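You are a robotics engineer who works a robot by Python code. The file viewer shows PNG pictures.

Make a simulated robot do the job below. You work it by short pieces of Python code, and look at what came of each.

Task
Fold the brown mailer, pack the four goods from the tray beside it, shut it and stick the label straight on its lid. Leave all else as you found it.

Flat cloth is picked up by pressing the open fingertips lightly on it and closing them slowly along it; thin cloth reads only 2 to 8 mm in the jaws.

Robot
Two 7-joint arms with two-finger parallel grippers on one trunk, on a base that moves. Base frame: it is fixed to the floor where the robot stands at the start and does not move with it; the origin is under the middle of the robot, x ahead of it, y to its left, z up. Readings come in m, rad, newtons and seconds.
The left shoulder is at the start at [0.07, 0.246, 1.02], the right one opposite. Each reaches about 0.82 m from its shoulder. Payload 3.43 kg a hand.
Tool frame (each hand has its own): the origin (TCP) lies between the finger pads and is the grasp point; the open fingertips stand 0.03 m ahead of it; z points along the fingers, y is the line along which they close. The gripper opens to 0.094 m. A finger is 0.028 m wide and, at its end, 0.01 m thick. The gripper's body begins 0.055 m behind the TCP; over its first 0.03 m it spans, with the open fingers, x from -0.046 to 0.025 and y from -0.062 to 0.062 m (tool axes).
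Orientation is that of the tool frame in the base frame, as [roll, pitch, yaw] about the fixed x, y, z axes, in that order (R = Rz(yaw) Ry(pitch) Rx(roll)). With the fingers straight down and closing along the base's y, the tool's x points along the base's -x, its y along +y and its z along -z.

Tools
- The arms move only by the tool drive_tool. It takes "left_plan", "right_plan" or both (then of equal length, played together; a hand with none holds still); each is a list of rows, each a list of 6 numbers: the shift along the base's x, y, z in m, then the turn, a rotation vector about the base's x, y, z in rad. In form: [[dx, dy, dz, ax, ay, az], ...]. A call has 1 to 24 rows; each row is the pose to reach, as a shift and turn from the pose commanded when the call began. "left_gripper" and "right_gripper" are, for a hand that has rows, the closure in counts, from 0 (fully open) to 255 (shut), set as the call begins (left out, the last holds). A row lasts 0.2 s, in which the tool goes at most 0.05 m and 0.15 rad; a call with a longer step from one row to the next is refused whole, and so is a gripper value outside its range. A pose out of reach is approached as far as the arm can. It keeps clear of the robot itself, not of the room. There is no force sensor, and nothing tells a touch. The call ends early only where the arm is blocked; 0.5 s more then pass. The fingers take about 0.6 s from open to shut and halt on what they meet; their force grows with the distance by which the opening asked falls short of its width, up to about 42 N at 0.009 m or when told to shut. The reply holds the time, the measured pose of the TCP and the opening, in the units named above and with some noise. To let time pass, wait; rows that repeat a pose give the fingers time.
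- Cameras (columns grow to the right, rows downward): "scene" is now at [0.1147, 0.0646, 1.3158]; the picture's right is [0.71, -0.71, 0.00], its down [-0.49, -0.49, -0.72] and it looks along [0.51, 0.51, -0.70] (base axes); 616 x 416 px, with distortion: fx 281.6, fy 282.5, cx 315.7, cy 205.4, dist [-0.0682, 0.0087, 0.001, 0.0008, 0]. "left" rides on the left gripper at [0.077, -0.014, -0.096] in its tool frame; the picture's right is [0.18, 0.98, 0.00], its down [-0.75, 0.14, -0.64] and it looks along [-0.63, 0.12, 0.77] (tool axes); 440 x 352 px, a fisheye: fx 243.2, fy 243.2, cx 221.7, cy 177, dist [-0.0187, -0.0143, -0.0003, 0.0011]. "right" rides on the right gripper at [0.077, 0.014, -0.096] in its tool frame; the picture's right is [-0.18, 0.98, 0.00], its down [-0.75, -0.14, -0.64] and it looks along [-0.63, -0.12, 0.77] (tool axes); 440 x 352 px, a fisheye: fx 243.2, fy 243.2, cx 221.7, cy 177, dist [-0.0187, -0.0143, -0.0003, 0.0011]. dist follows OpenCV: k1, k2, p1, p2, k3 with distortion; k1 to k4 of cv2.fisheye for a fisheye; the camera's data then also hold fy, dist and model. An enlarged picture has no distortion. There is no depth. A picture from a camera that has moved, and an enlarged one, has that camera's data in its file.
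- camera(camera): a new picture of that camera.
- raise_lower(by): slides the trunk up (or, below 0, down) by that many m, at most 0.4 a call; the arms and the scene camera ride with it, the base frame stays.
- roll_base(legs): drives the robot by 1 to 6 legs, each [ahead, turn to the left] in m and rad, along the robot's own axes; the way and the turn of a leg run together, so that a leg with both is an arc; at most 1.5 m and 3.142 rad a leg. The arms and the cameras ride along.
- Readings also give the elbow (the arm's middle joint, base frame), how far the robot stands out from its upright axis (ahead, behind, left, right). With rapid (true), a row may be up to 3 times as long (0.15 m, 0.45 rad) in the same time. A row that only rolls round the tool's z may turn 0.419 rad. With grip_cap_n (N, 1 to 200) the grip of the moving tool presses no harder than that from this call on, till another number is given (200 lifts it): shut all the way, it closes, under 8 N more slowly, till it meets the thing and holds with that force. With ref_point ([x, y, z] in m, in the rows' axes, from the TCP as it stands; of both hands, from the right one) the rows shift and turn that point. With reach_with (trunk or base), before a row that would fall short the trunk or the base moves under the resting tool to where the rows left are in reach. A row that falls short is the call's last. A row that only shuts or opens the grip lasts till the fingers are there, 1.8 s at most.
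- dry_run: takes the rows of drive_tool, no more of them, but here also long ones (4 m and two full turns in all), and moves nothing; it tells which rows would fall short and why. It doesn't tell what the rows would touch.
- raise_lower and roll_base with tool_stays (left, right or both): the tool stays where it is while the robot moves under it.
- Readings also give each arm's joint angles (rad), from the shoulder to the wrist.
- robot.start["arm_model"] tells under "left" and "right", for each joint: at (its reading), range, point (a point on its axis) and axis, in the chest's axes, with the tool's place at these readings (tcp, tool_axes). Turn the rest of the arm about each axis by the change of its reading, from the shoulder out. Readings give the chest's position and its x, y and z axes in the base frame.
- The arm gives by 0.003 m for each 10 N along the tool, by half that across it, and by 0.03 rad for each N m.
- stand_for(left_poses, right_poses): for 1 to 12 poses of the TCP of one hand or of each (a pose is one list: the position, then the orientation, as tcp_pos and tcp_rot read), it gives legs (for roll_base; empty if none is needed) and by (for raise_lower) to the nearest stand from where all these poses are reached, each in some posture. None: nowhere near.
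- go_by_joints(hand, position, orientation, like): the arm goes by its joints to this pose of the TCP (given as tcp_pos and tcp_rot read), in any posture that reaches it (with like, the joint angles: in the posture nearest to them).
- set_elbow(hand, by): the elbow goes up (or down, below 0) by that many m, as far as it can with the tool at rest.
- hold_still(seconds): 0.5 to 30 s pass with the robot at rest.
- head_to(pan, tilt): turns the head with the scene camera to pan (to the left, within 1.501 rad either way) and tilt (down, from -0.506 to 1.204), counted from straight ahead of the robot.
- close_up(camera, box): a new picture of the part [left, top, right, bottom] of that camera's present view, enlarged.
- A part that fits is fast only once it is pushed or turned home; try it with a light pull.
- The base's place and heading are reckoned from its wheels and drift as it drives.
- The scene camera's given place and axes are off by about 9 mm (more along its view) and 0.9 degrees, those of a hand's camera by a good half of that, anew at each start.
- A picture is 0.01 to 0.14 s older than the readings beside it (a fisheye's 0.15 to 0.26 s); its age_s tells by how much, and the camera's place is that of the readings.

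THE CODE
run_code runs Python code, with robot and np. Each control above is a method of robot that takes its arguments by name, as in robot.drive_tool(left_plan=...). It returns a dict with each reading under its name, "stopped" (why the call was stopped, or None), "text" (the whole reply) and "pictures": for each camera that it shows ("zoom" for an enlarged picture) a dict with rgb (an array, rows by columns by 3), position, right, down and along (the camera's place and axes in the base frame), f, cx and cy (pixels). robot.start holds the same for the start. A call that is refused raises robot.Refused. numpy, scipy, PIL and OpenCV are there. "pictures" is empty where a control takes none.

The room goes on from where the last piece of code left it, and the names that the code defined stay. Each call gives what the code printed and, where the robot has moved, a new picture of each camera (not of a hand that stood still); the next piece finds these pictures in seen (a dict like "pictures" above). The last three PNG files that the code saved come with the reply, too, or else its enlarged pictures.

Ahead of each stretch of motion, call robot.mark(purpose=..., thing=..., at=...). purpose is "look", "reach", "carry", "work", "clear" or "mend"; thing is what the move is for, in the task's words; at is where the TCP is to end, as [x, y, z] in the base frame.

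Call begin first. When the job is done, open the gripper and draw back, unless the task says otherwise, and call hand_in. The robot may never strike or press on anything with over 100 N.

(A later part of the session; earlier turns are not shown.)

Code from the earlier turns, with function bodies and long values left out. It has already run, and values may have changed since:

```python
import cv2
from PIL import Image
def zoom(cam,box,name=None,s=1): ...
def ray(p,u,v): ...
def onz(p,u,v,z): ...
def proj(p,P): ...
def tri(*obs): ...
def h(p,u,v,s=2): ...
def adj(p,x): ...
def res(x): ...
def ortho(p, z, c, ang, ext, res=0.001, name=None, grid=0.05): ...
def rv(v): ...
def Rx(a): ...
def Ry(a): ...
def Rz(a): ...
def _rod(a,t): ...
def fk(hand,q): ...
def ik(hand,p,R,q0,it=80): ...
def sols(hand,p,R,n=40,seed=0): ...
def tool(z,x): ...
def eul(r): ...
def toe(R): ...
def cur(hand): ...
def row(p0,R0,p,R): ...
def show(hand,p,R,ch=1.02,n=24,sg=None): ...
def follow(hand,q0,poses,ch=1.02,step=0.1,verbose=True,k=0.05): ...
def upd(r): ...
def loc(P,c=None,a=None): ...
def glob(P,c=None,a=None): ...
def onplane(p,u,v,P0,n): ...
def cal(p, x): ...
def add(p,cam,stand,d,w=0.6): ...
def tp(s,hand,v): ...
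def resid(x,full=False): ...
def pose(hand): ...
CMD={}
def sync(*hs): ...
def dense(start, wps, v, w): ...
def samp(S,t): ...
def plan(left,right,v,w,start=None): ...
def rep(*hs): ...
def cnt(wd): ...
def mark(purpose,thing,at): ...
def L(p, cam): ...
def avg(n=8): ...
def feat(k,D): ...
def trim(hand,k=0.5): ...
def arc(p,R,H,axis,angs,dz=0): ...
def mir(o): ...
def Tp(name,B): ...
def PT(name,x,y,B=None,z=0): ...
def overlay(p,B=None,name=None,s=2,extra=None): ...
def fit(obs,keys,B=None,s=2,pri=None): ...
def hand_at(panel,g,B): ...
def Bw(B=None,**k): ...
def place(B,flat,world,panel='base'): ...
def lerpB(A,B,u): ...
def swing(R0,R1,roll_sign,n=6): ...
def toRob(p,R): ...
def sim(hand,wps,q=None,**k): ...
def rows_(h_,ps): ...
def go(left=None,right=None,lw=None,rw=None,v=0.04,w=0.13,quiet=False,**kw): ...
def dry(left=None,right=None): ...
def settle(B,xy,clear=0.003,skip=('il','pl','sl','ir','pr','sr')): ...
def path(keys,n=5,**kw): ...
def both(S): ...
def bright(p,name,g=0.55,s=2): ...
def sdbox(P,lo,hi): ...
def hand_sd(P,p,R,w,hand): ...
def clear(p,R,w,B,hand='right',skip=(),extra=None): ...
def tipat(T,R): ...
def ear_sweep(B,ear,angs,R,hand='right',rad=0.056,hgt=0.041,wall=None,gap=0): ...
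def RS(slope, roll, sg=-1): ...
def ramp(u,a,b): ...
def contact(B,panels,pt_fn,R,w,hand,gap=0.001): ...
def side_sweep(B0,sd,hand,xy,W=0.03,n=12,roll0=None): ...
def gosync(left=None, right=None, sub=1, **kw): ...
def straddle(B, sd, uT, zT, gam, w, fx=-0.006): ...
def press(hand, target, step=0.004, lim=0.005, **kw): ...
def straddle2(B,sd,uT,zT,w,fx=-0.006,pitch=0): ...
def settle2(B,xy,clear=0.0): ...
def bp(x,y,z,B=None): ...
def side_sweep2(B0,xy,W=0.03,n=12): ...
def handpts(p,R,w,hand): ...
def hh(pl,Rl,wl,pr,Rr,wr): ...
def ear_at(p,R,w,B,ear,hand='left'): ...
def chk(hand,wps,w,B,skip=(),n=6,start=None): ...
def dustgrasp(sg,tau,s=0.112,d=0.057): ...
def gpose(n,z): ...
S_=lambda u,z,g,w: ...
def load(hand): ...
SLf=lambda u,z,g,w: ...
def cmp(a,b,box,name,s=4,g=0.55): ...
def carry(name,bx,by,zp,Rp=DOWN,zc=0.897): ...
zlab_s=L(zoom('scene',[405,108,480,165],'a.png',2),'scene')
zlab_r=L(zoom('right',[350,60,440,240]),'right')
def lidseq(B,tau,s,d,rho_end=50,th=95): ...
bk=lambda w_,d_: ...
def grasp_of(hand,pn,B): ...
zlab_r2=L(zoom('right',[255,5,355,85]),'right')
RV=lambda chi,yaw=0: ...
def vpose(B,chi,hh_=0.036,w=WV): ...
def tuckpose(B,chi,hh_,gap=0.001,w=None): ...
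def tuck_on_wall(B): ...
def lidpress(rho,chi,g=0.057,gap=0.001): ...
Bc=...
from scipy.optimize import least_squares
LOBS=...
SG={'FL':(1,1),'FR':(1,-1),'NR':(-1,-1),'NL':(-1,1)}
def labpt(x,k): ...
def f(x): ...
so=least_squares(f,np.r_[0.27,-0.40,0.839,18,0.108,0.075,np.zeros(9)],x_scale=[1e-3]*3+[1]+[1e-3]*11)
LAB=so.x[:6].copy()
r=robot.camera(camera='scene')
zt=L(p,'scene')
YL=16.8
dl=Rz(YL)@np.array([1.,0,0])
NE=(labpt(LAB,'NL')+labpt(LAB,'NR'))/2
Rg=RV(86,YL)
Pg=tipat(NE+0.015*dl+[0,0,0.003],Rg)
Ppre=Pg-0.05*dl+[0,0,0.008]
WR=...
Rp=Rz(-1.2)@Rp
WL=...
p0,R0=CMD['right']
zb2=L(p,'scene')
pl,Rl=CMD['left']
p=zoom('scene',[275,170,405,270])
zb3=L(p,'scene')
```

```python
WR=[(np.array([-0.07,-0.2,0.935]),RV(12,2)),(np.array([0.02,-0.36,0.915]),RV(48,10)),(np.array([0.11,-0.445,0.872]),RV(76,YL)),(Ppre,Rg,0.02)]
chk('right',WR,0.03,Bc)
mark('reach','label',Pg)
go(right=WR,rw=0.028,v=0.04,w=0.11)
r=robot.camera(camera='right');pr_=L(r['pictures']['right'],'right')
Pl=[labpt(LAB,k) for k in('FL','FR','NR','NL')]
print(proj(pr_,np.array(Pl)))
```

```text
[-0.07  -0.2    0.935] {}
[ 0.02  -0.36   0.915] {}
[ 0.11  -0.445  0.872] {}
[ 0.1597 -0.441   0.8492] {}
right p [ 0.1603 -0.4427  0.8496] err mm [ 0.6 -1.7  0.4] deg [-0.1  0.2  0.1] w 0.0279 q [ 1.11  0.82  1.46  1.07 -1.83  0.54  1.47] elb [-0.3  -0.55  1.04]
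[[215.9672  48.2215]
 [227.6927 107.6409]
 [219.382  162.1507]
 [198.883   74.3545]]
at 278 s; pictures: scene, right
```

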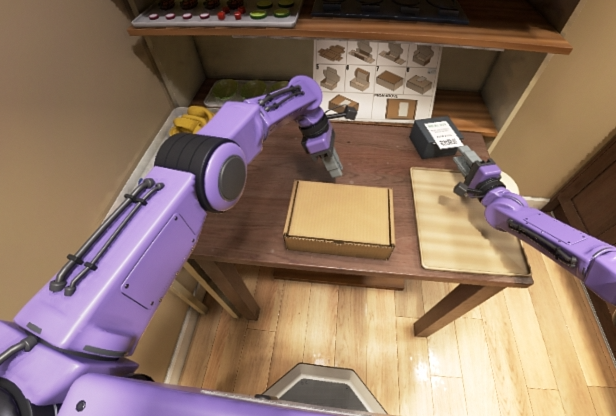

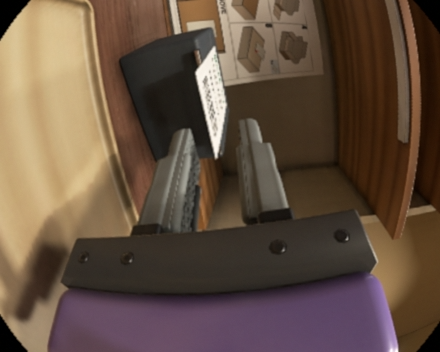

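```python
def ovl(p,polys,name,s=2):
    im=np.ascontiguousarray(np.array(Image.fromarray(p['rgb']).resize((int(p['rgb'].shape[1]*s),int(p['rgb'].shape[0]*s)),Image.LANCZOS)))
    for P in polys:
        uv=(proj(p,np.array(P))+.5)*s-.5
        for a in uv: cv2.circle(im,tuple(int(round(t*8)) for t in a),32,(255,0,0),1,cv2.LINE_AA,3)
    Image.fromarray(im).save(name)
zr3=L(zoom('right',[145,35,285,175]),'right');ovl(zr3,[Pl],'a.png')
zs3=L(zoom('scene',[400,105,510,180]),'scene');ovl(zs3,[Pl],'b.png')
zb4=L(zoom('scene',[275,170,405,270],'c.png',2),'scene')
```

```text
at 278 s; pictures: a.png, b.png, c.png
```

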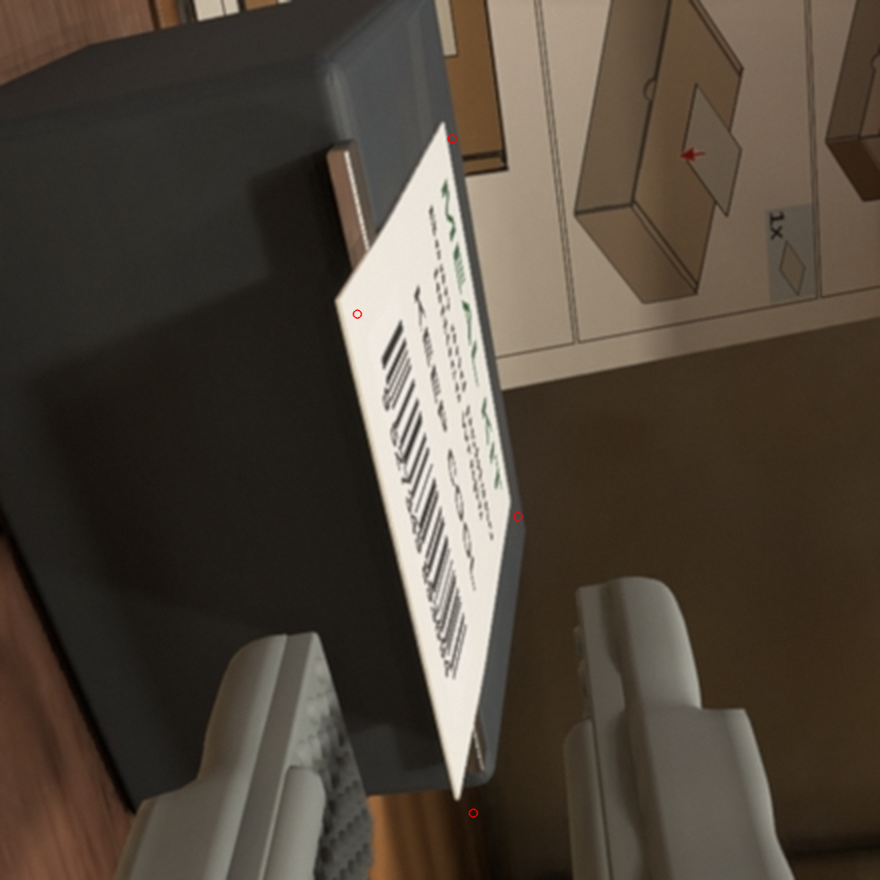

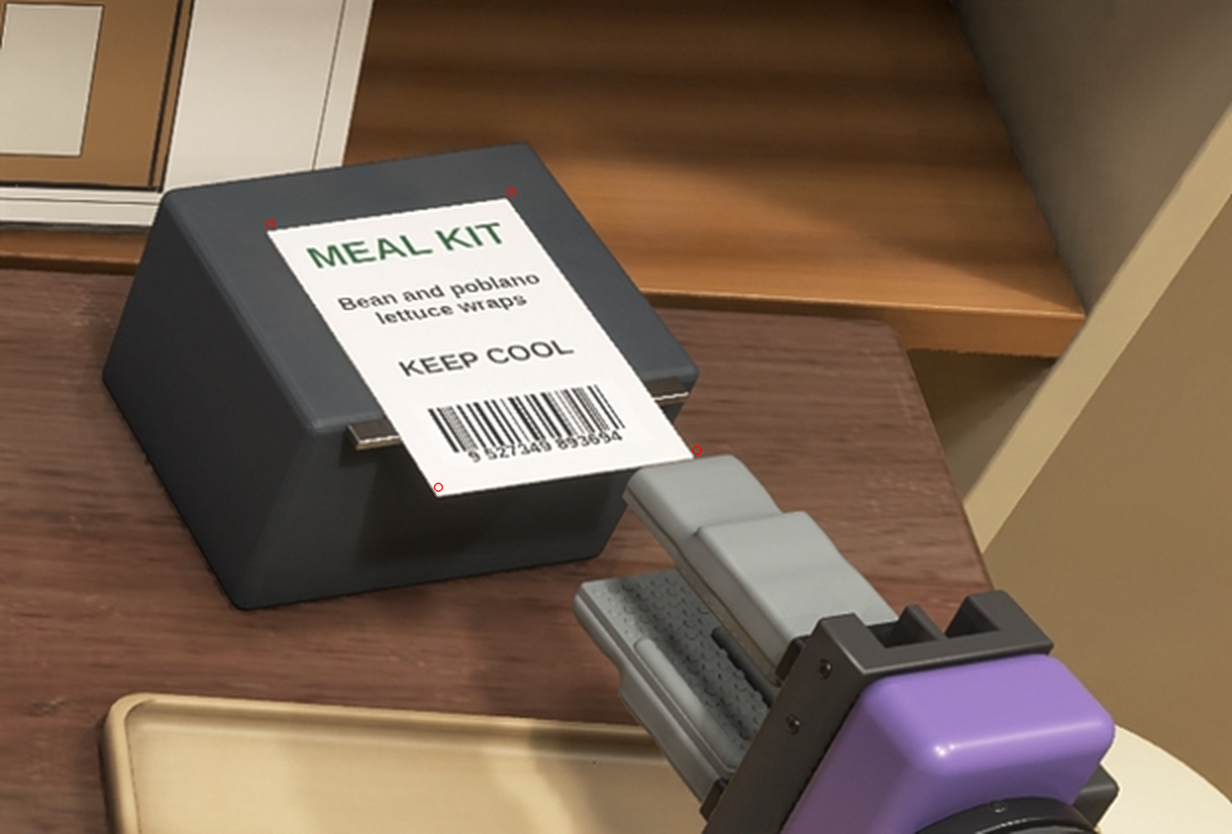

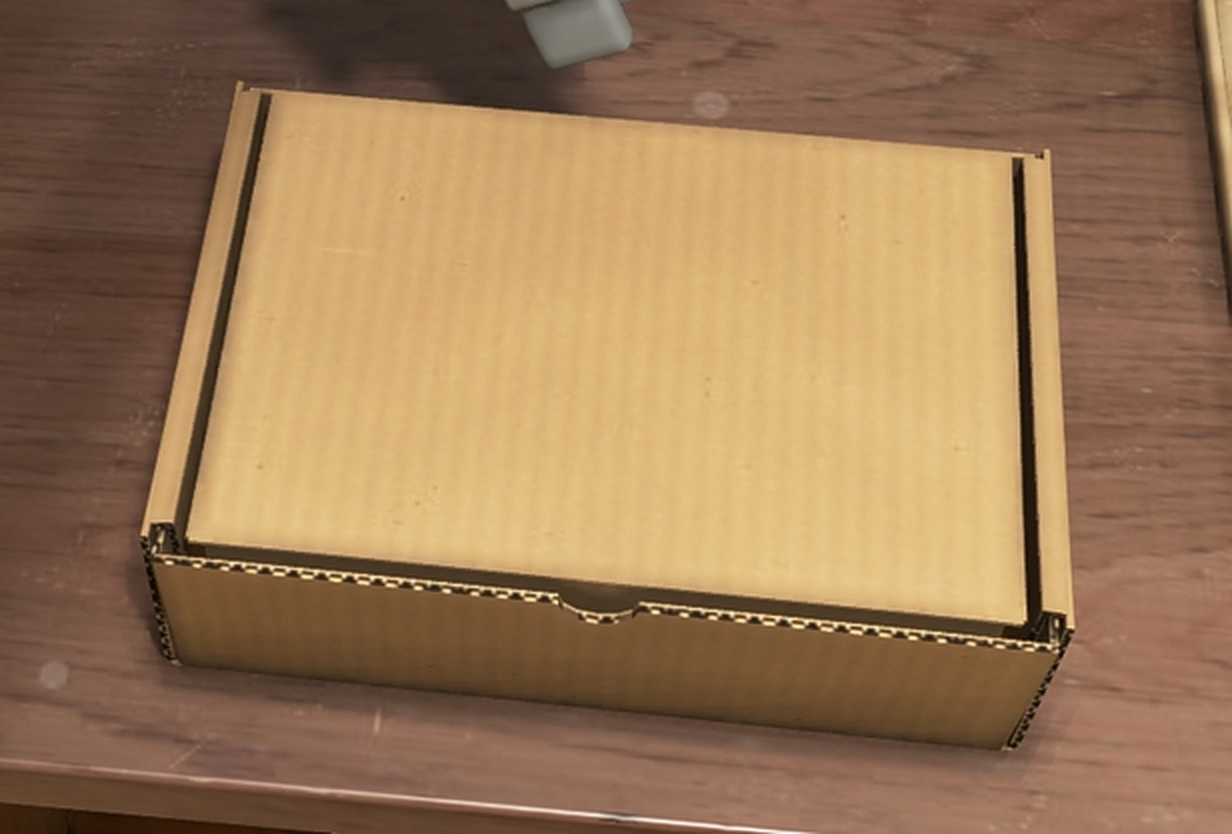

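```python
LOBS2=[(0,zs3,'FL',268,231),(0,zs3,'FR',508,198),(0,zs3,'NL',439,497),(0,zlab_s,'FL',342,262),(0,zlab_s,'FR',660,218),(0,zlab_s,'NR',907,564),(0,zlab_s,'NL',567,614),
 (1,zr3,'FL',444,121),(1,zr3,'FR',511,505),(1,zr3,'NR',457,801),(1,zr3,'NL',336,300)]
def f(x):
    r=[]
    for j,p,k,u,v in LOBS2:
        o,d=ray(*h(p,u,v));X=labpt(x,k)+(x[6:9] if j==0 else 0);e=(X-o)-d*((X-o)@d);r+=list(e/(0.0004 if j==0 else 0.0002))
    r+=list(x[6:9]/0.004)
    return r
so=least_squares(f,np.r_[LAB,0,0,0],x_scale=[1e-3]*3+[1]+[1e-3]*5);print(so.x.round(4),np.abs(so.fun).round(1).max())
LAB2=so.x[:6].copy()
for k in SG: print(k,labpt(LAB2,k))
NE=(labpt(LAB2,'NL')+labpt(LAB2,'NR'))/2;dl=Rz(LAB2[3])@np.array([1.,0,0])
for uv in[(350,446),(690,393)]:
    X=onz(*h(zs3,*uv),LAB2[2]-0.001+so.x[8])-so.x[6:9];print(X,'bar front from near edge',(X-NE)@dl)
# finger tips as seen
pm,Rm=pose('right')
tips=[pm+Rm@[sx*0.014,sy*0.014,0.03] for sx in(1,-1) for sy in(1,-1)]
ovl(zr3,[[labpt(LAB2,k) for k in SG],tips],'a.png')
```

```text
[ 0.2732 -0.4037  0.835  16.3713  0.1142  0.0752 -0.0007 -0.0016  0.0013] 2.6
FL [ 0.3174 -0.3515  0.835 ]
FR [ 0.3386 -0.4237  0.835 ]
NR [ 0.2291 -0.4558  0.835 ]
NL [ 0.2079 -0.3837  0.835 ]
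[ 0.2271 -0.3629  0.834 ] bar front from near edge 0.024263289710389047
[ 0.2577 -0.4607  0.834 ] bar front from near edge 0.02608973266776864
at 278 s; pictures: a.png
```

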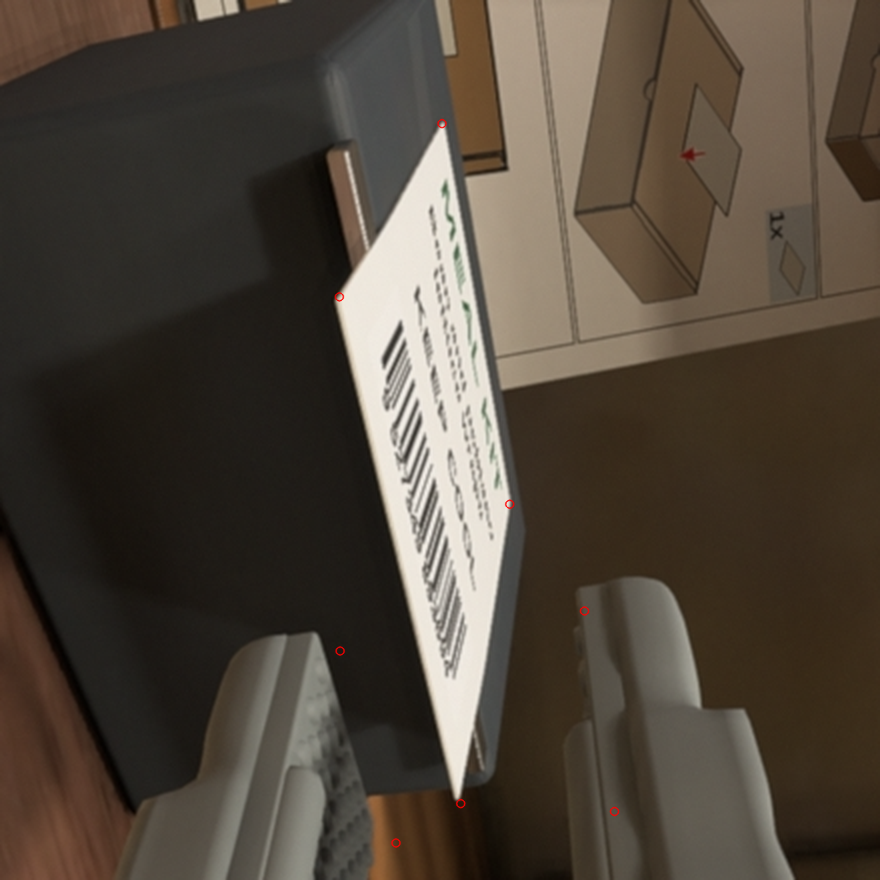

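```python
YL=16.5;dl=Rz(YL)@np.array([1.,0,0])
Rg=RV(87,YL);Pg=tipat(NE+0.016*dl+[0,0,0.0035],Rg)+[-0.0005,0.001,-0.0003]
mark('reach','label',Pg)
go(right=[(Pg-0.02*dl+[0,0,0.002],Rg,0.02),(Pg,Rg,0.012)],rw=0.02)
zr4=L(zoom('right',[145,35,285,175],'a.png',2),'right')
zs4=L(zoom('scene',[400,105,510,180],'b.png',2),'scene')
```

```text
right p [ 0.2083 -0.4228  0.8423] err mm [ 3.7 -0.   2.5] deg [-0.3  0.1 -0.2] w 0.02 q [ 1.15  0.56  1.35  0.7  -1.93  0.6   1.67] elb [-0.27 -0.49  1.03]
at 279 s; pictures: scene, right, a.png, b.png
```

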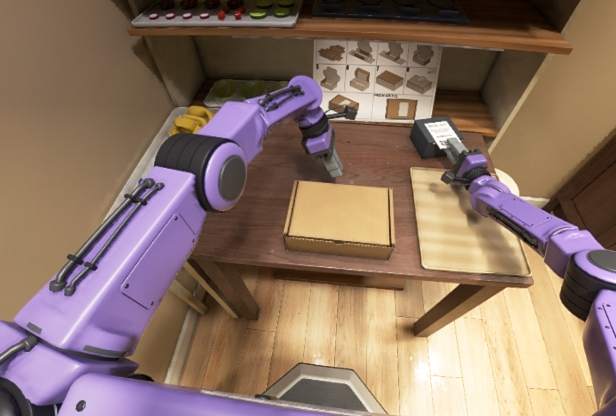

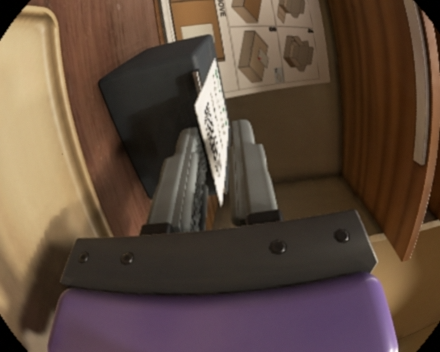

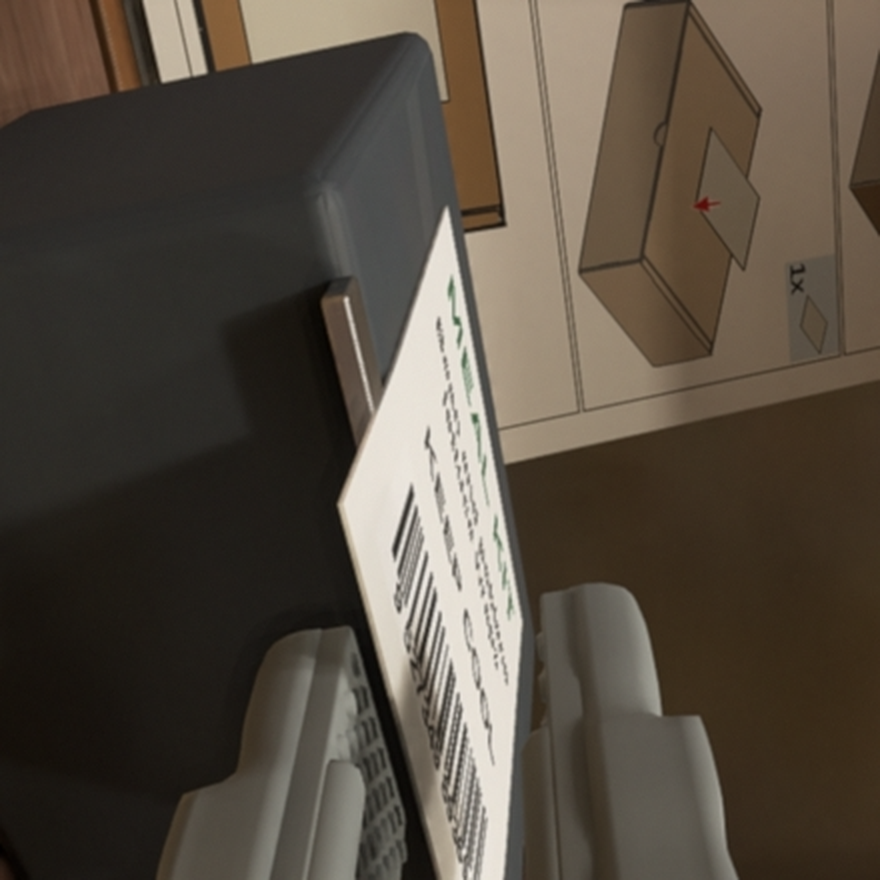

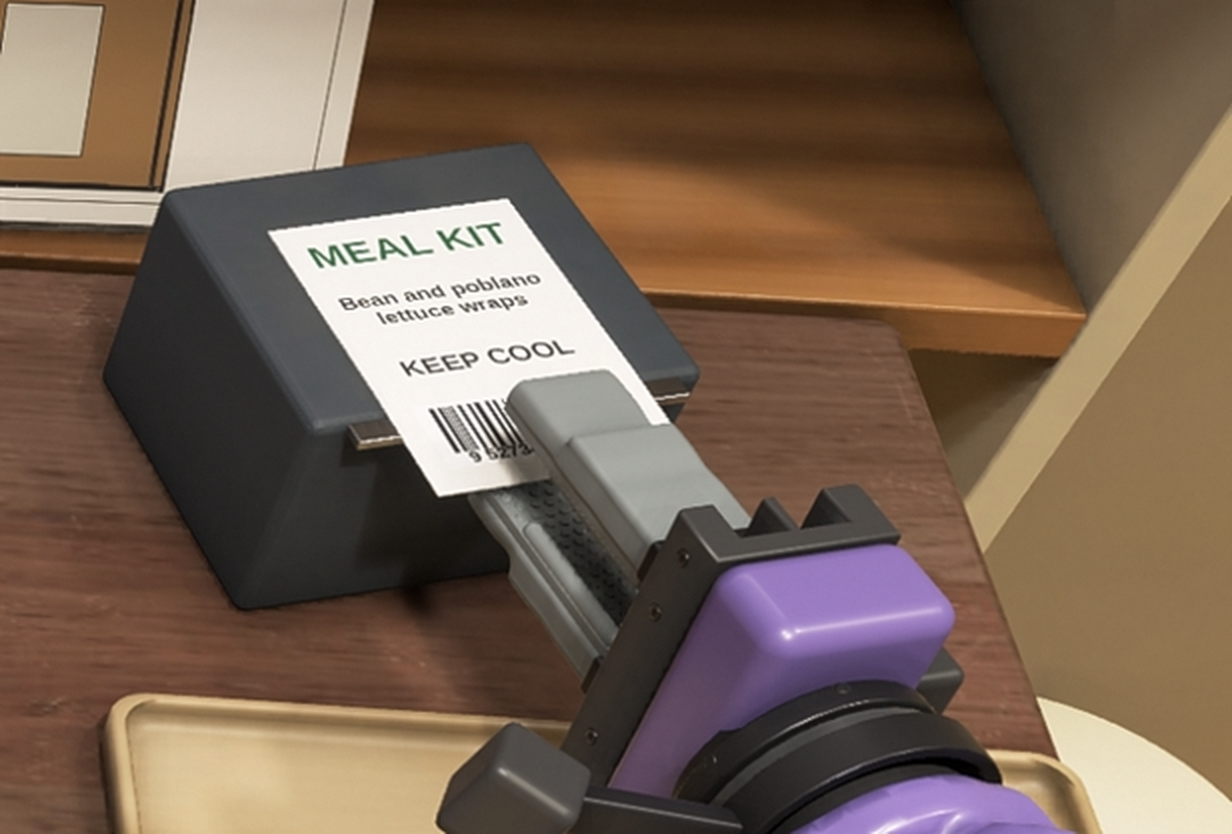

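```python
for k,uv in(('FL',(447,206)),('NL',(339,503)),('FR',(523,622))):
    print(k,(proj(zr4,labpt(LAB2,k))[0]+.5)*2-.5,uv)
print(tri(h(zr4,339,503),h(zs4,439,497)),tri(h(zr4,345,279),h(zs4,356,446)),tri(h(zr4,345,279),h(zr3,347,143)))
pm,Rm=pose('right');T=pm+0.03*Rm[:,2];print('tip',T,'overlap',(T-NE)@dl,'side',(T-NE)@Rz(YL)[:,1])
# upper tip's inner corner on the camera side, seen by both cameras
X=tri(h(zr4,543,594),h(zs4,508,412));print(X,Rm.T@(X[0]-pm))
```

```text
FL [452.1974 204.7003] (447, 206)
NL [350.749  499.6395] (339, 503)
FR [527.0907 624.2728] (523, 622)
(array([ 0.2084, -0.3849,  0.8343]), [0.0012, 0.0012]) (array([ 0.2264, -0.3654,  0.8348]), [0.0008, 0.0008]) (array([ 0.2344, -0.3642,  0.8332]), [0.0005, 0.0005])
tip [ 0.237  -0.4144  0.8406] overlap 0.019327456919037585 side -9.953803488538398e-05
(array([ 0.2264, -0.3996,  0.8501]), [0.0019, 0.0019]) [0.0171 0.0092 0.0234]
at 279 s; pictures: none, as the robot has not moved
```

```python
mark('work','label',Pg)
r=upd(robot.drive_tool(right_plan=[[0,0,0,0,0,0]],right_gripper=255,grip_cap_n=20));rep('right')
zs5=L(zoom('scene',[400,105,510,180],'a.png',2),'scene')
P1=Pg-0.006*dl+[0,0,0.012];P2=Pg-0.03*dl+[0,0,0.035]
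mark('carry','label',P2)
go(right=[(P1,RV(85,YL),0.008),(P2,RV(84,YL),0.016)])
zr6=L(zoom('right',[130,20,310,200],'c.png',2),'right')
zs6=L(zoom('scene',[400,105,510,180],'b.png',2),'scene')
```

```text
right p [ 0.2059 -0.4217  0.8404] err mm [1.3 1.1 0.6] deg [-0.3  0.2 -0.2] w 0.0005 q [ 1.15  0.56  1.35  0.7  -1.92  0.6   1.67] elb [-0.27 -0.49  1.03]
right p [ 0.1764 -0.4313  0.8767] err mm [ 0.6 -0.1  1.9] deg [-0.2 -0.1  0. ] w 0.0005 q [ 1.13  0.81  1.53  1.09 -1.76  0.4   1.44] elb [-0.3  -0.54  1.05]
at 286 s; pictures: scene, right, a.png, c.png, b.png
```

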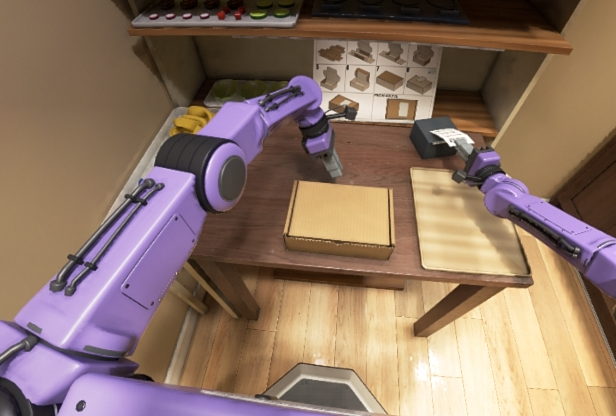

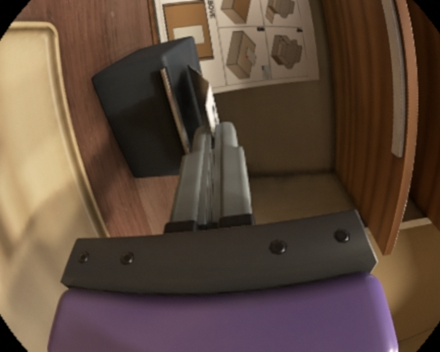

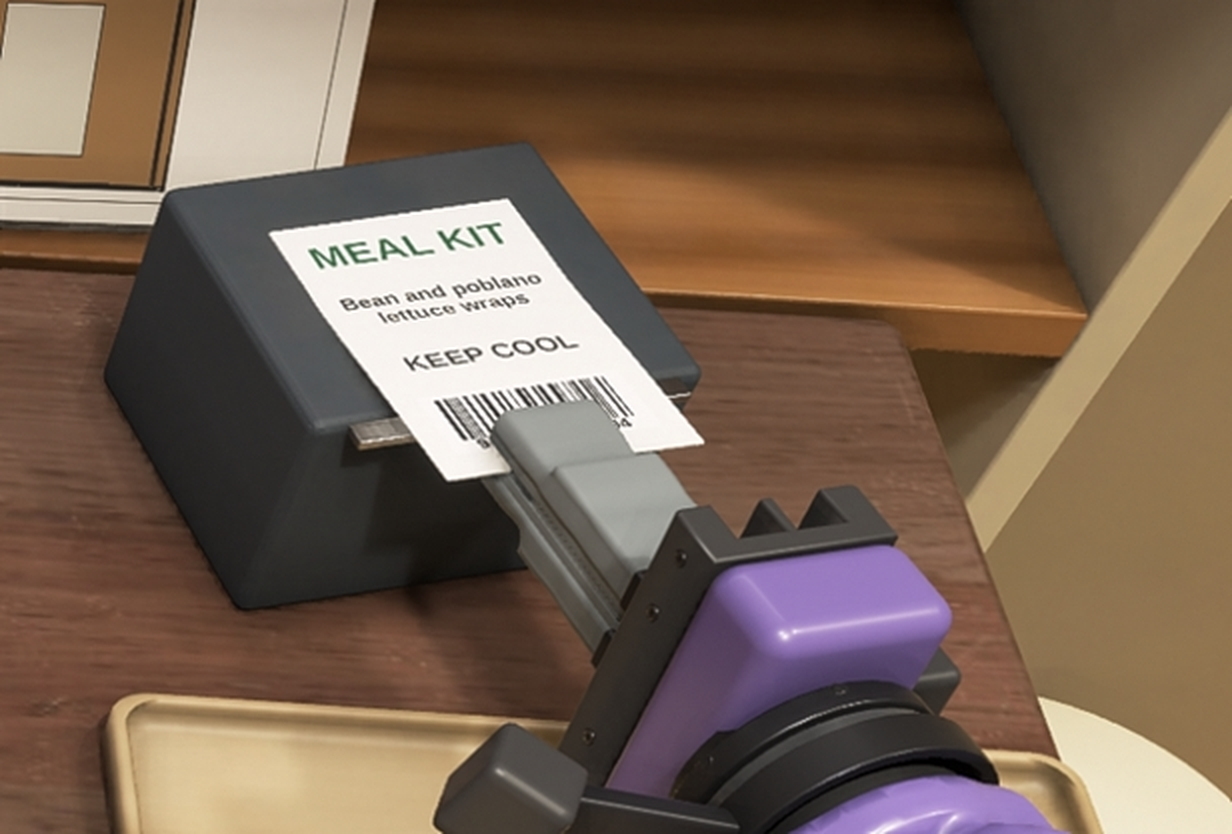

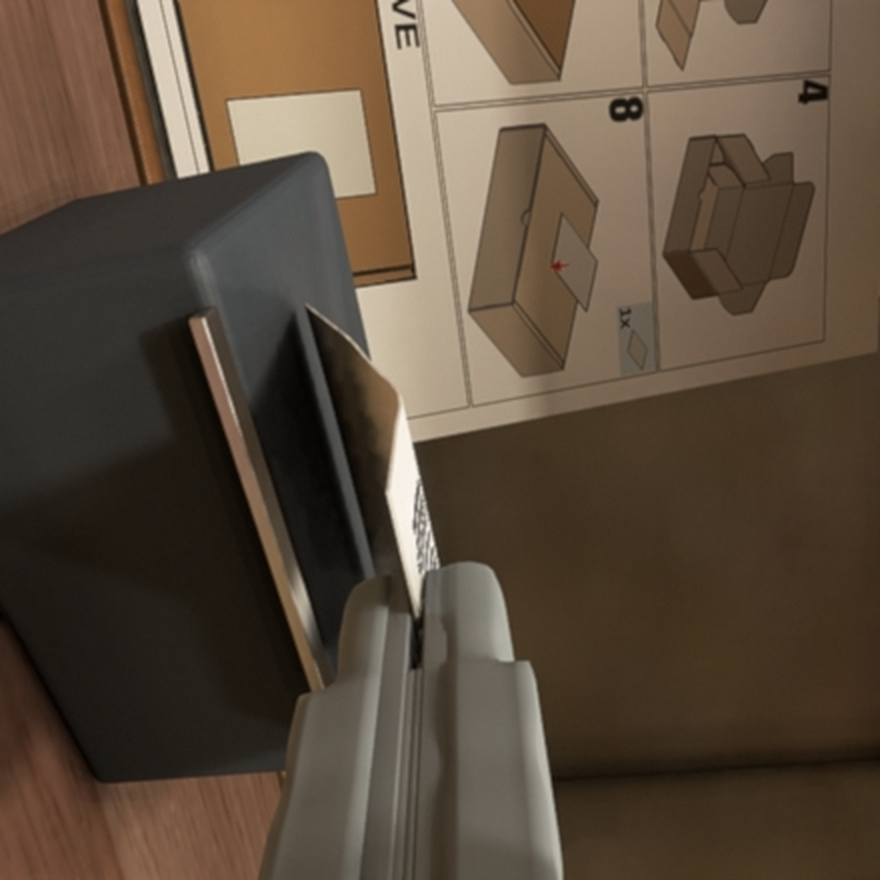

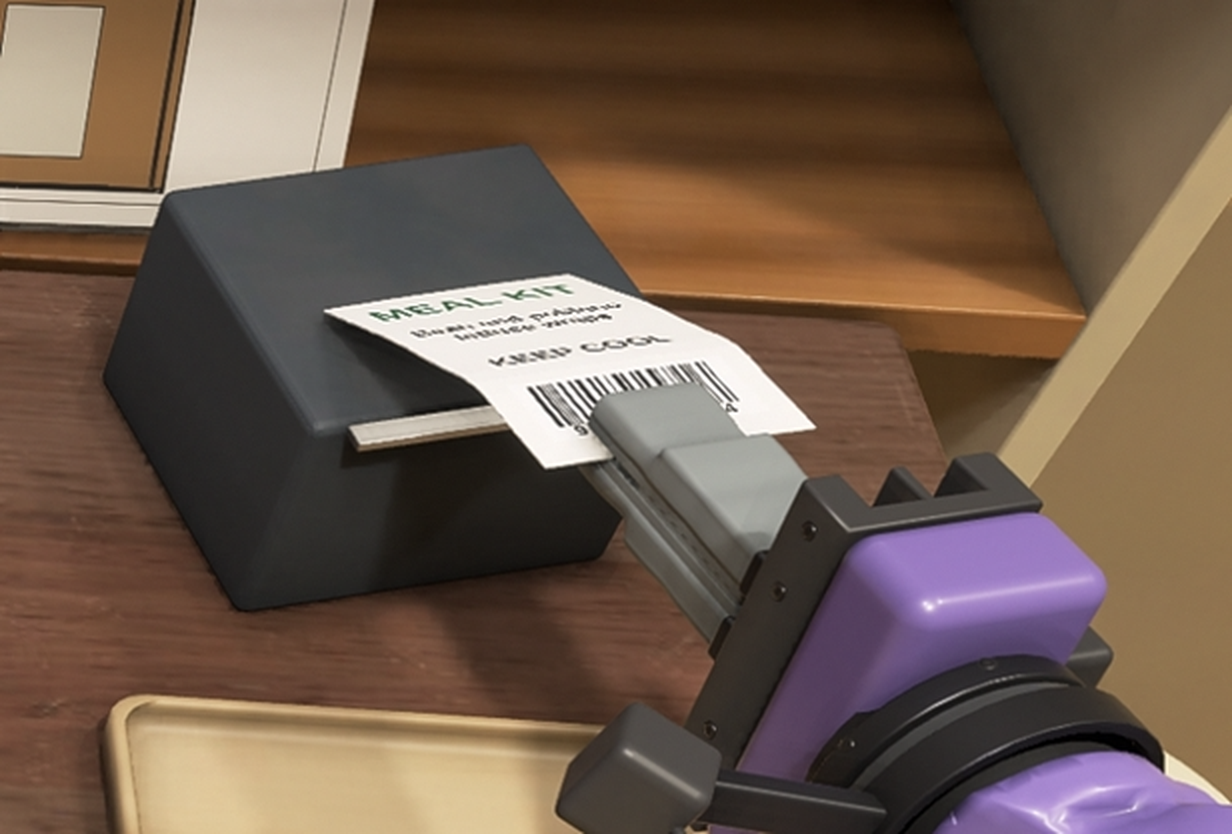

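```python
LL,LW=0.1143,0.0762
def labtool(x,s,side):
    # x: near-edge centre in tool (xo, zo), yaw in jaws, droop angles a1,a2 ; s along the length from near edge
    xo,zo,yw,a1,a2,yo=x[:6];seg=LL/3;u=v=0
    for i,a in enumerate([0,a1,a1+a2]):
        d=min(max(s-i*seg,0),seg);u+=d*np.cos(np.radians(a));v-=d*np.sin(np.radians(a))
    c,s_=np.cos(np.radians(yw)),np.sin(np.radians(yw));w=side*LW/2
    return np.array([xo+c*w+s_*u,yo+v,zo+c*u-s_*w])
def labw(x,pose_,s,side): return pose_[0]+pose_[1]@labtool(x,s,side)
def fitlab(obs,ps,x0):
    def f(x):
        r=[]
        for j,p,s,side,u,v in obs:
            o,d=ray(*h(p,u,v));X=labw(x,ps,s,side)+(x[6:9] if j==0 else 0);e=(X-o)-d*((X-o)@d);r+=list(e/(0.0004 if j==0 else 0.0003))
        r+=list(x[6:9]/0.003)+[x[5]/0.001]
        return r
    so=least_squares(f,x0,x_scale=[1e-3,1e-3,1,1,1,1e-3,1e-3,1e-3,1e-3]);print(so.x.round(4),np.abs(so.fun[:3*len(obs)]).reshape(-1,3).max(1).round(1));return so.x
ps6=pose('right')
obs=[(0,zs6,LL,1,325,310),(0,zs6,LL,-1,570,274),(0,zs6,0,1,545,469),(0,zs6,0,-1,815,428),(0,zs6,LL/3,1,470,382),(0,zs6,LL/3,-1,735,343),(1,zr6,LL,1,307,304),(1,zr6,0,1,387,492),(1,zr6,LL/3,1,402,398)]
XL=fitlab(obs,ps6,np.r_[0,0.012,0,20,5,0,0,0,0])
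for s in(0,LL/3,2*LL/3,LL): print(labw(XL,ps6,s,0))
ovl(zs6,[[labw(XL,ps6,s,sd)+XL[6:9] for s in(0,LL/3,2*LL/3,LL) for sd in(1,-1)]],'a.png')
ovl(zr6,[[labw(XL,ps6,s,sd) for s in(0,LL/3,2*LL/3,LL) for sd in(1,-1)]],'b.png')
zz=zoom('scene',[425,122,480,152],'c.png',2)
```

```text
[-0.0032  0.0141  0.447   7.9179 21.5398 -0.002   0.0011 -0.0006 -0.0007] [0.7 0.1 0.9 0.7 0.6 0.4 0.8 1.4 2.2]
[ 0.1906 -0.4305  0.8732]
[ 0.2268 -0.4194  0.8693]
[ 0.2622 -0.4086  0.8601]
[ 0.2919 -0.3996  0.838 ]
at 286 s; pictures: a.png, b.png, c.png
```

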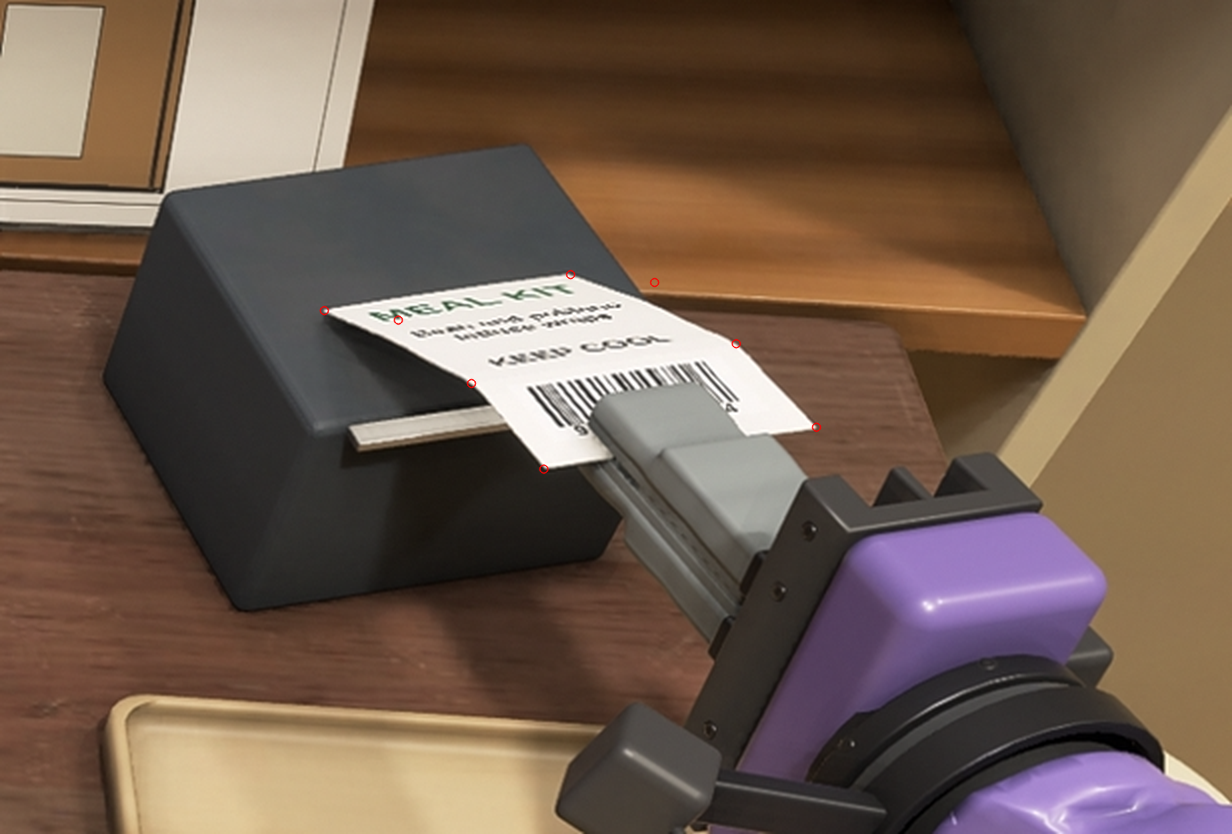

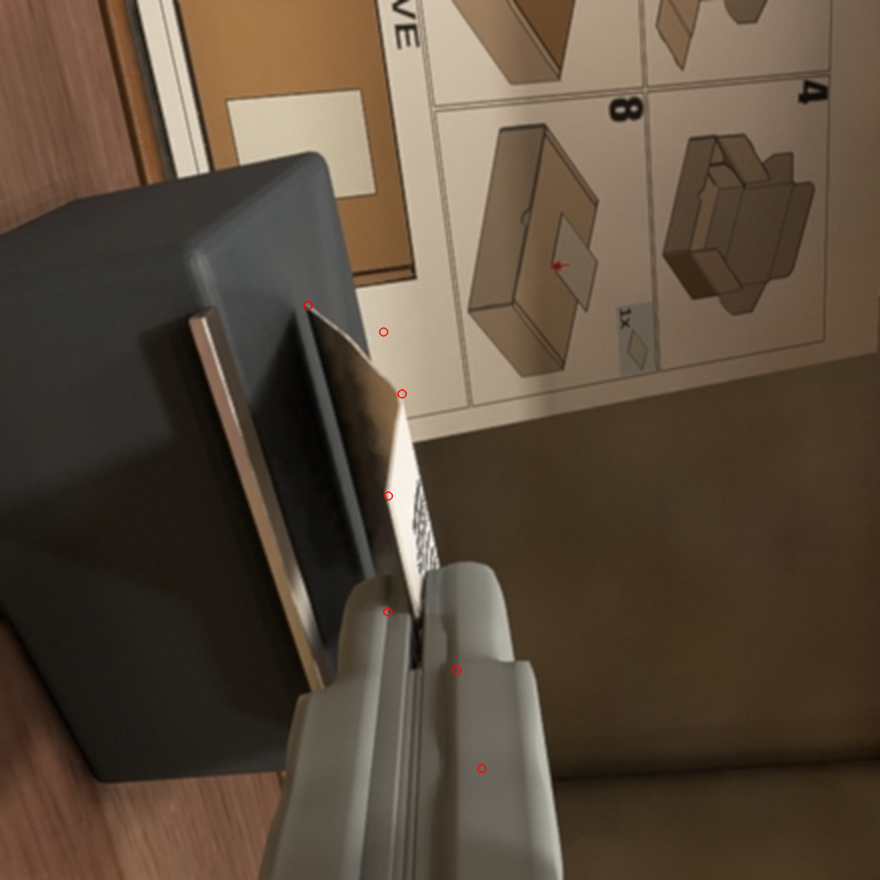

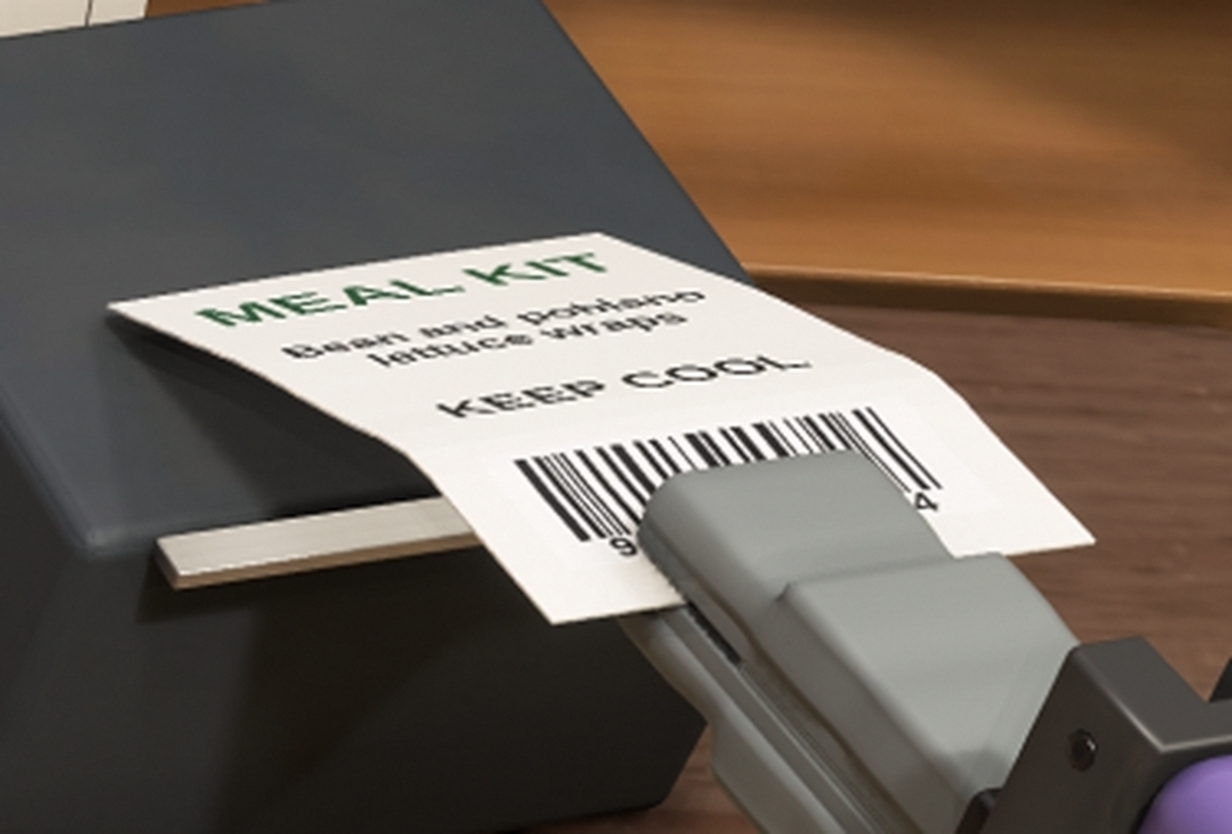

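```python
Bs=fit([(zb4,'lid',0.3175,0.1135,188,541),(zb4,'lid',0.3175,-0.1135,1026,623),(zb4,'lid',0.1595,0.1135,272,92),(zb4,'lid',0.1595,-0.1135,1013,154),(zb4,'sl',-0.0825,0.203,143,539),(zb4,'sr',-0.0825,-0.203,1074,629),(zb4,'sl',0.0825,0.203,239,83),(zb4,'sr',0.0825,-0.203,1049,150)],['x','y','yaw','lid'],Bc)
for a in(0.159,0.3175): print(PT('lid',a,0,Bs,z=-0.001))
for uv,z in(((188,541),0.8365),((1026,623),0.8365),((272,92),0.841),((1013,154),0.841)): print(onz(*h(zb4,*uv),z))
YB=Bs['yaw'];YO=-0.014
def lidpt(xb,yb,hh_=0): return PT('lid',0.159+(0.080-xb),yb,Bs,z=-0.001-hh_)
Rh=RV(86,YB-0.45);Ph=tipat(lidpt(-0.038,YO+0.003,0.05),Rh);print(Ph)
Rd=RV(76,YB-0.45);Pd=tipat(lidpt(-0.038,YO+0.003,0.018),Rd)
WR=[(np.array([0.12,-0.40,0.905]),RV(85,14)),(np.array([-0.02,-0.25,0.915]),RV(86,5)),(Ph+[0.01,-0.03,0.012],Rh),(Ph,Rh,0.02),(Pd,Rd)]
sim('right',WR);dry(right=WR)
chk('right',WR,0.008,Bs)
Rp=Rz(YB)@tool([0,0,-1],[0,-1,0]);Pp=tipat(lidpt(0.043,YO),Rp)
WL=[(Pp+[0.03,0.02,0.05],Rp),(Pp+[0,0,0.02],Rp),(Pp,Rp)]
sim('left',WL)
dry(left=WL,right=[WR[1],WR[3],WR[4]])
print(hh(Pp,Rp,0.0,Pd,Rd,0.008))
```

```text
{'x': -0.0376, 'y': -0.1072, 'yaw': -0.8, 'lid': 90.8} res [3.  2.  2.8 2.6 0.6 0.9 0.3 0.8]
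[ 0.042  -0.1083  0.8409]
[-0.1164 -0.106   0.8362]
[-0.1159  0.0089  0.8365]
[-0.1192 -0.2202  0.8365]
[0.0433 0.0069 0.841 ]
[ 0.0399 -0.2232  0.841 ]
[-0.1075 -0.1169  0.8894]
   [ 1.09  1.01  1.59  1.53 -1.12  0.5   0.69] [ 0.23 -0.48 -0.08] err 0.000 jump 0.23
   [ 1.08  0.9   1.42  2.09 -1.    1.42 -0.12] [ 0.25 -0.45 -0.1 ] err 0.000 jump 0.12
   [ 0.93  0.52  1.4   2.07 -1.33  2.03 -0.55] [ 0.28 -0.36 -0.16] err 0.000 jump 0.09
   [ 0.87  0.41  1.41  1.99 -1.39  2.07 -0.59] [ 0.28 -0.34 -0.18] err 0.000 jump 0.05
   [ 0.86  0.42  1.45  1.99 -1.18  2.01 -0.57] [ 0.28 -0.34 -0.18] err 0.000 jump 0.10
every row is in reach
[ 0.12  -0.4    0.905] {}
[-0.02  -0.25   0.915] {}
[-0.0975 -0.1469  0.9014] {'B:sr': 14, 'B:pr': 14, 'B:ir': 14, 'B:front': 14}
[-0.1075 -0.1169  0.8894] {}
[-0.1057 -0.1169  0.8626] {'f:lid': 5}
   [ 2.08 -0.32  0.28  1.    0.25 -1.25  2.38] [0.32 0.15 0.11] err 0.000 jump 0.21
   [ 2.1  -0.35  0.33  1.11  0.16 -1.12  2.42] [0.32 0.14 0.11] err 0.000 jump 0.05
   [ 2.04 -0.34  0.34  1.1   0.1  -1.09  2.43] [0.32 0.14 0.1 ] err 0.000 jump 0.03
every row is in reach
56
at 286 s; pictures: scene
```

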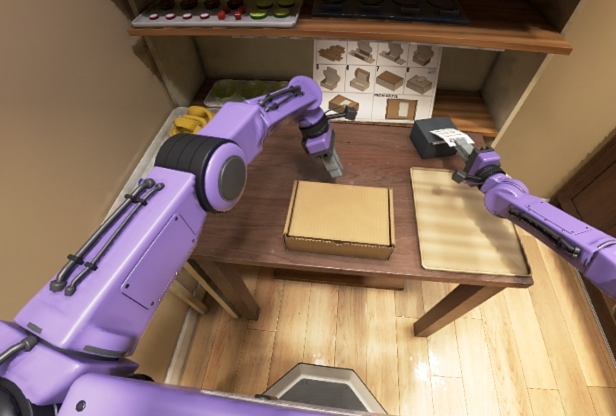

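```python
WR=[(np.array([0.12,-0.40,0.91]),RV(85,14)),(np.array([-0.03,-0.26,0.925]),RV(86,5)),(Ph+[0.003,-0.04,0.018],Rh,0.03),(Ph,Rh,0.015)]
chk('right',WR,0.0,Bs)
Plh=tipat(lidpt(0.079,YO+0.004,0.045),Rp)+[0.006,0,0]
WL=[(Plh+[0.015,0.015,0.0],Rp),(Plh,Rp)]
chk('left',WL,0.0,Bs)
mark('carry','label',Ph)
go(right=WR,left=WL,lw=0.0,v=0.035,w=0.1)
zs7=L(zoom('scene',[285,170,395,265],'a.png',2),'scene')
zr7=L(zoom('right',[130,20,310,200],'b.png',2),'right')
```

```text
[ 0.12 -0.4   0.91] {}
[-0.03  -0.26   0.925] {}
[-0.1045 -0.1569  0.9074] {}
[-0.1075 -0.1169  0.8894] {}
[ 0.0605 -0.1033  0.9158] {}
[ 0.0455 -0.1183  0.9158] {}
left p [ 0.0448 -0.119   0.9152] err mm [-0.7 -0.7 -0.6] deg [ 0.   0.1 -0. ] w 0.0 q [ 1.98 -0.37  0.25  0.82  0.28 -1.34  2.42] elb [-0.23  0.03  1.22]
right p [-0.1071 -0.117   0.8901] err mm [ 0.4 -0.1  0.7] deg [-0.2  0.1  0.2] w 0.0005 q [ 0.8   0.42  1.48  2.   -1.4   2.   -0.6 ] elb [-0.3  -0.45  0.94]
at 290 s; pictures: scene, right, left, a.png, b.png
```

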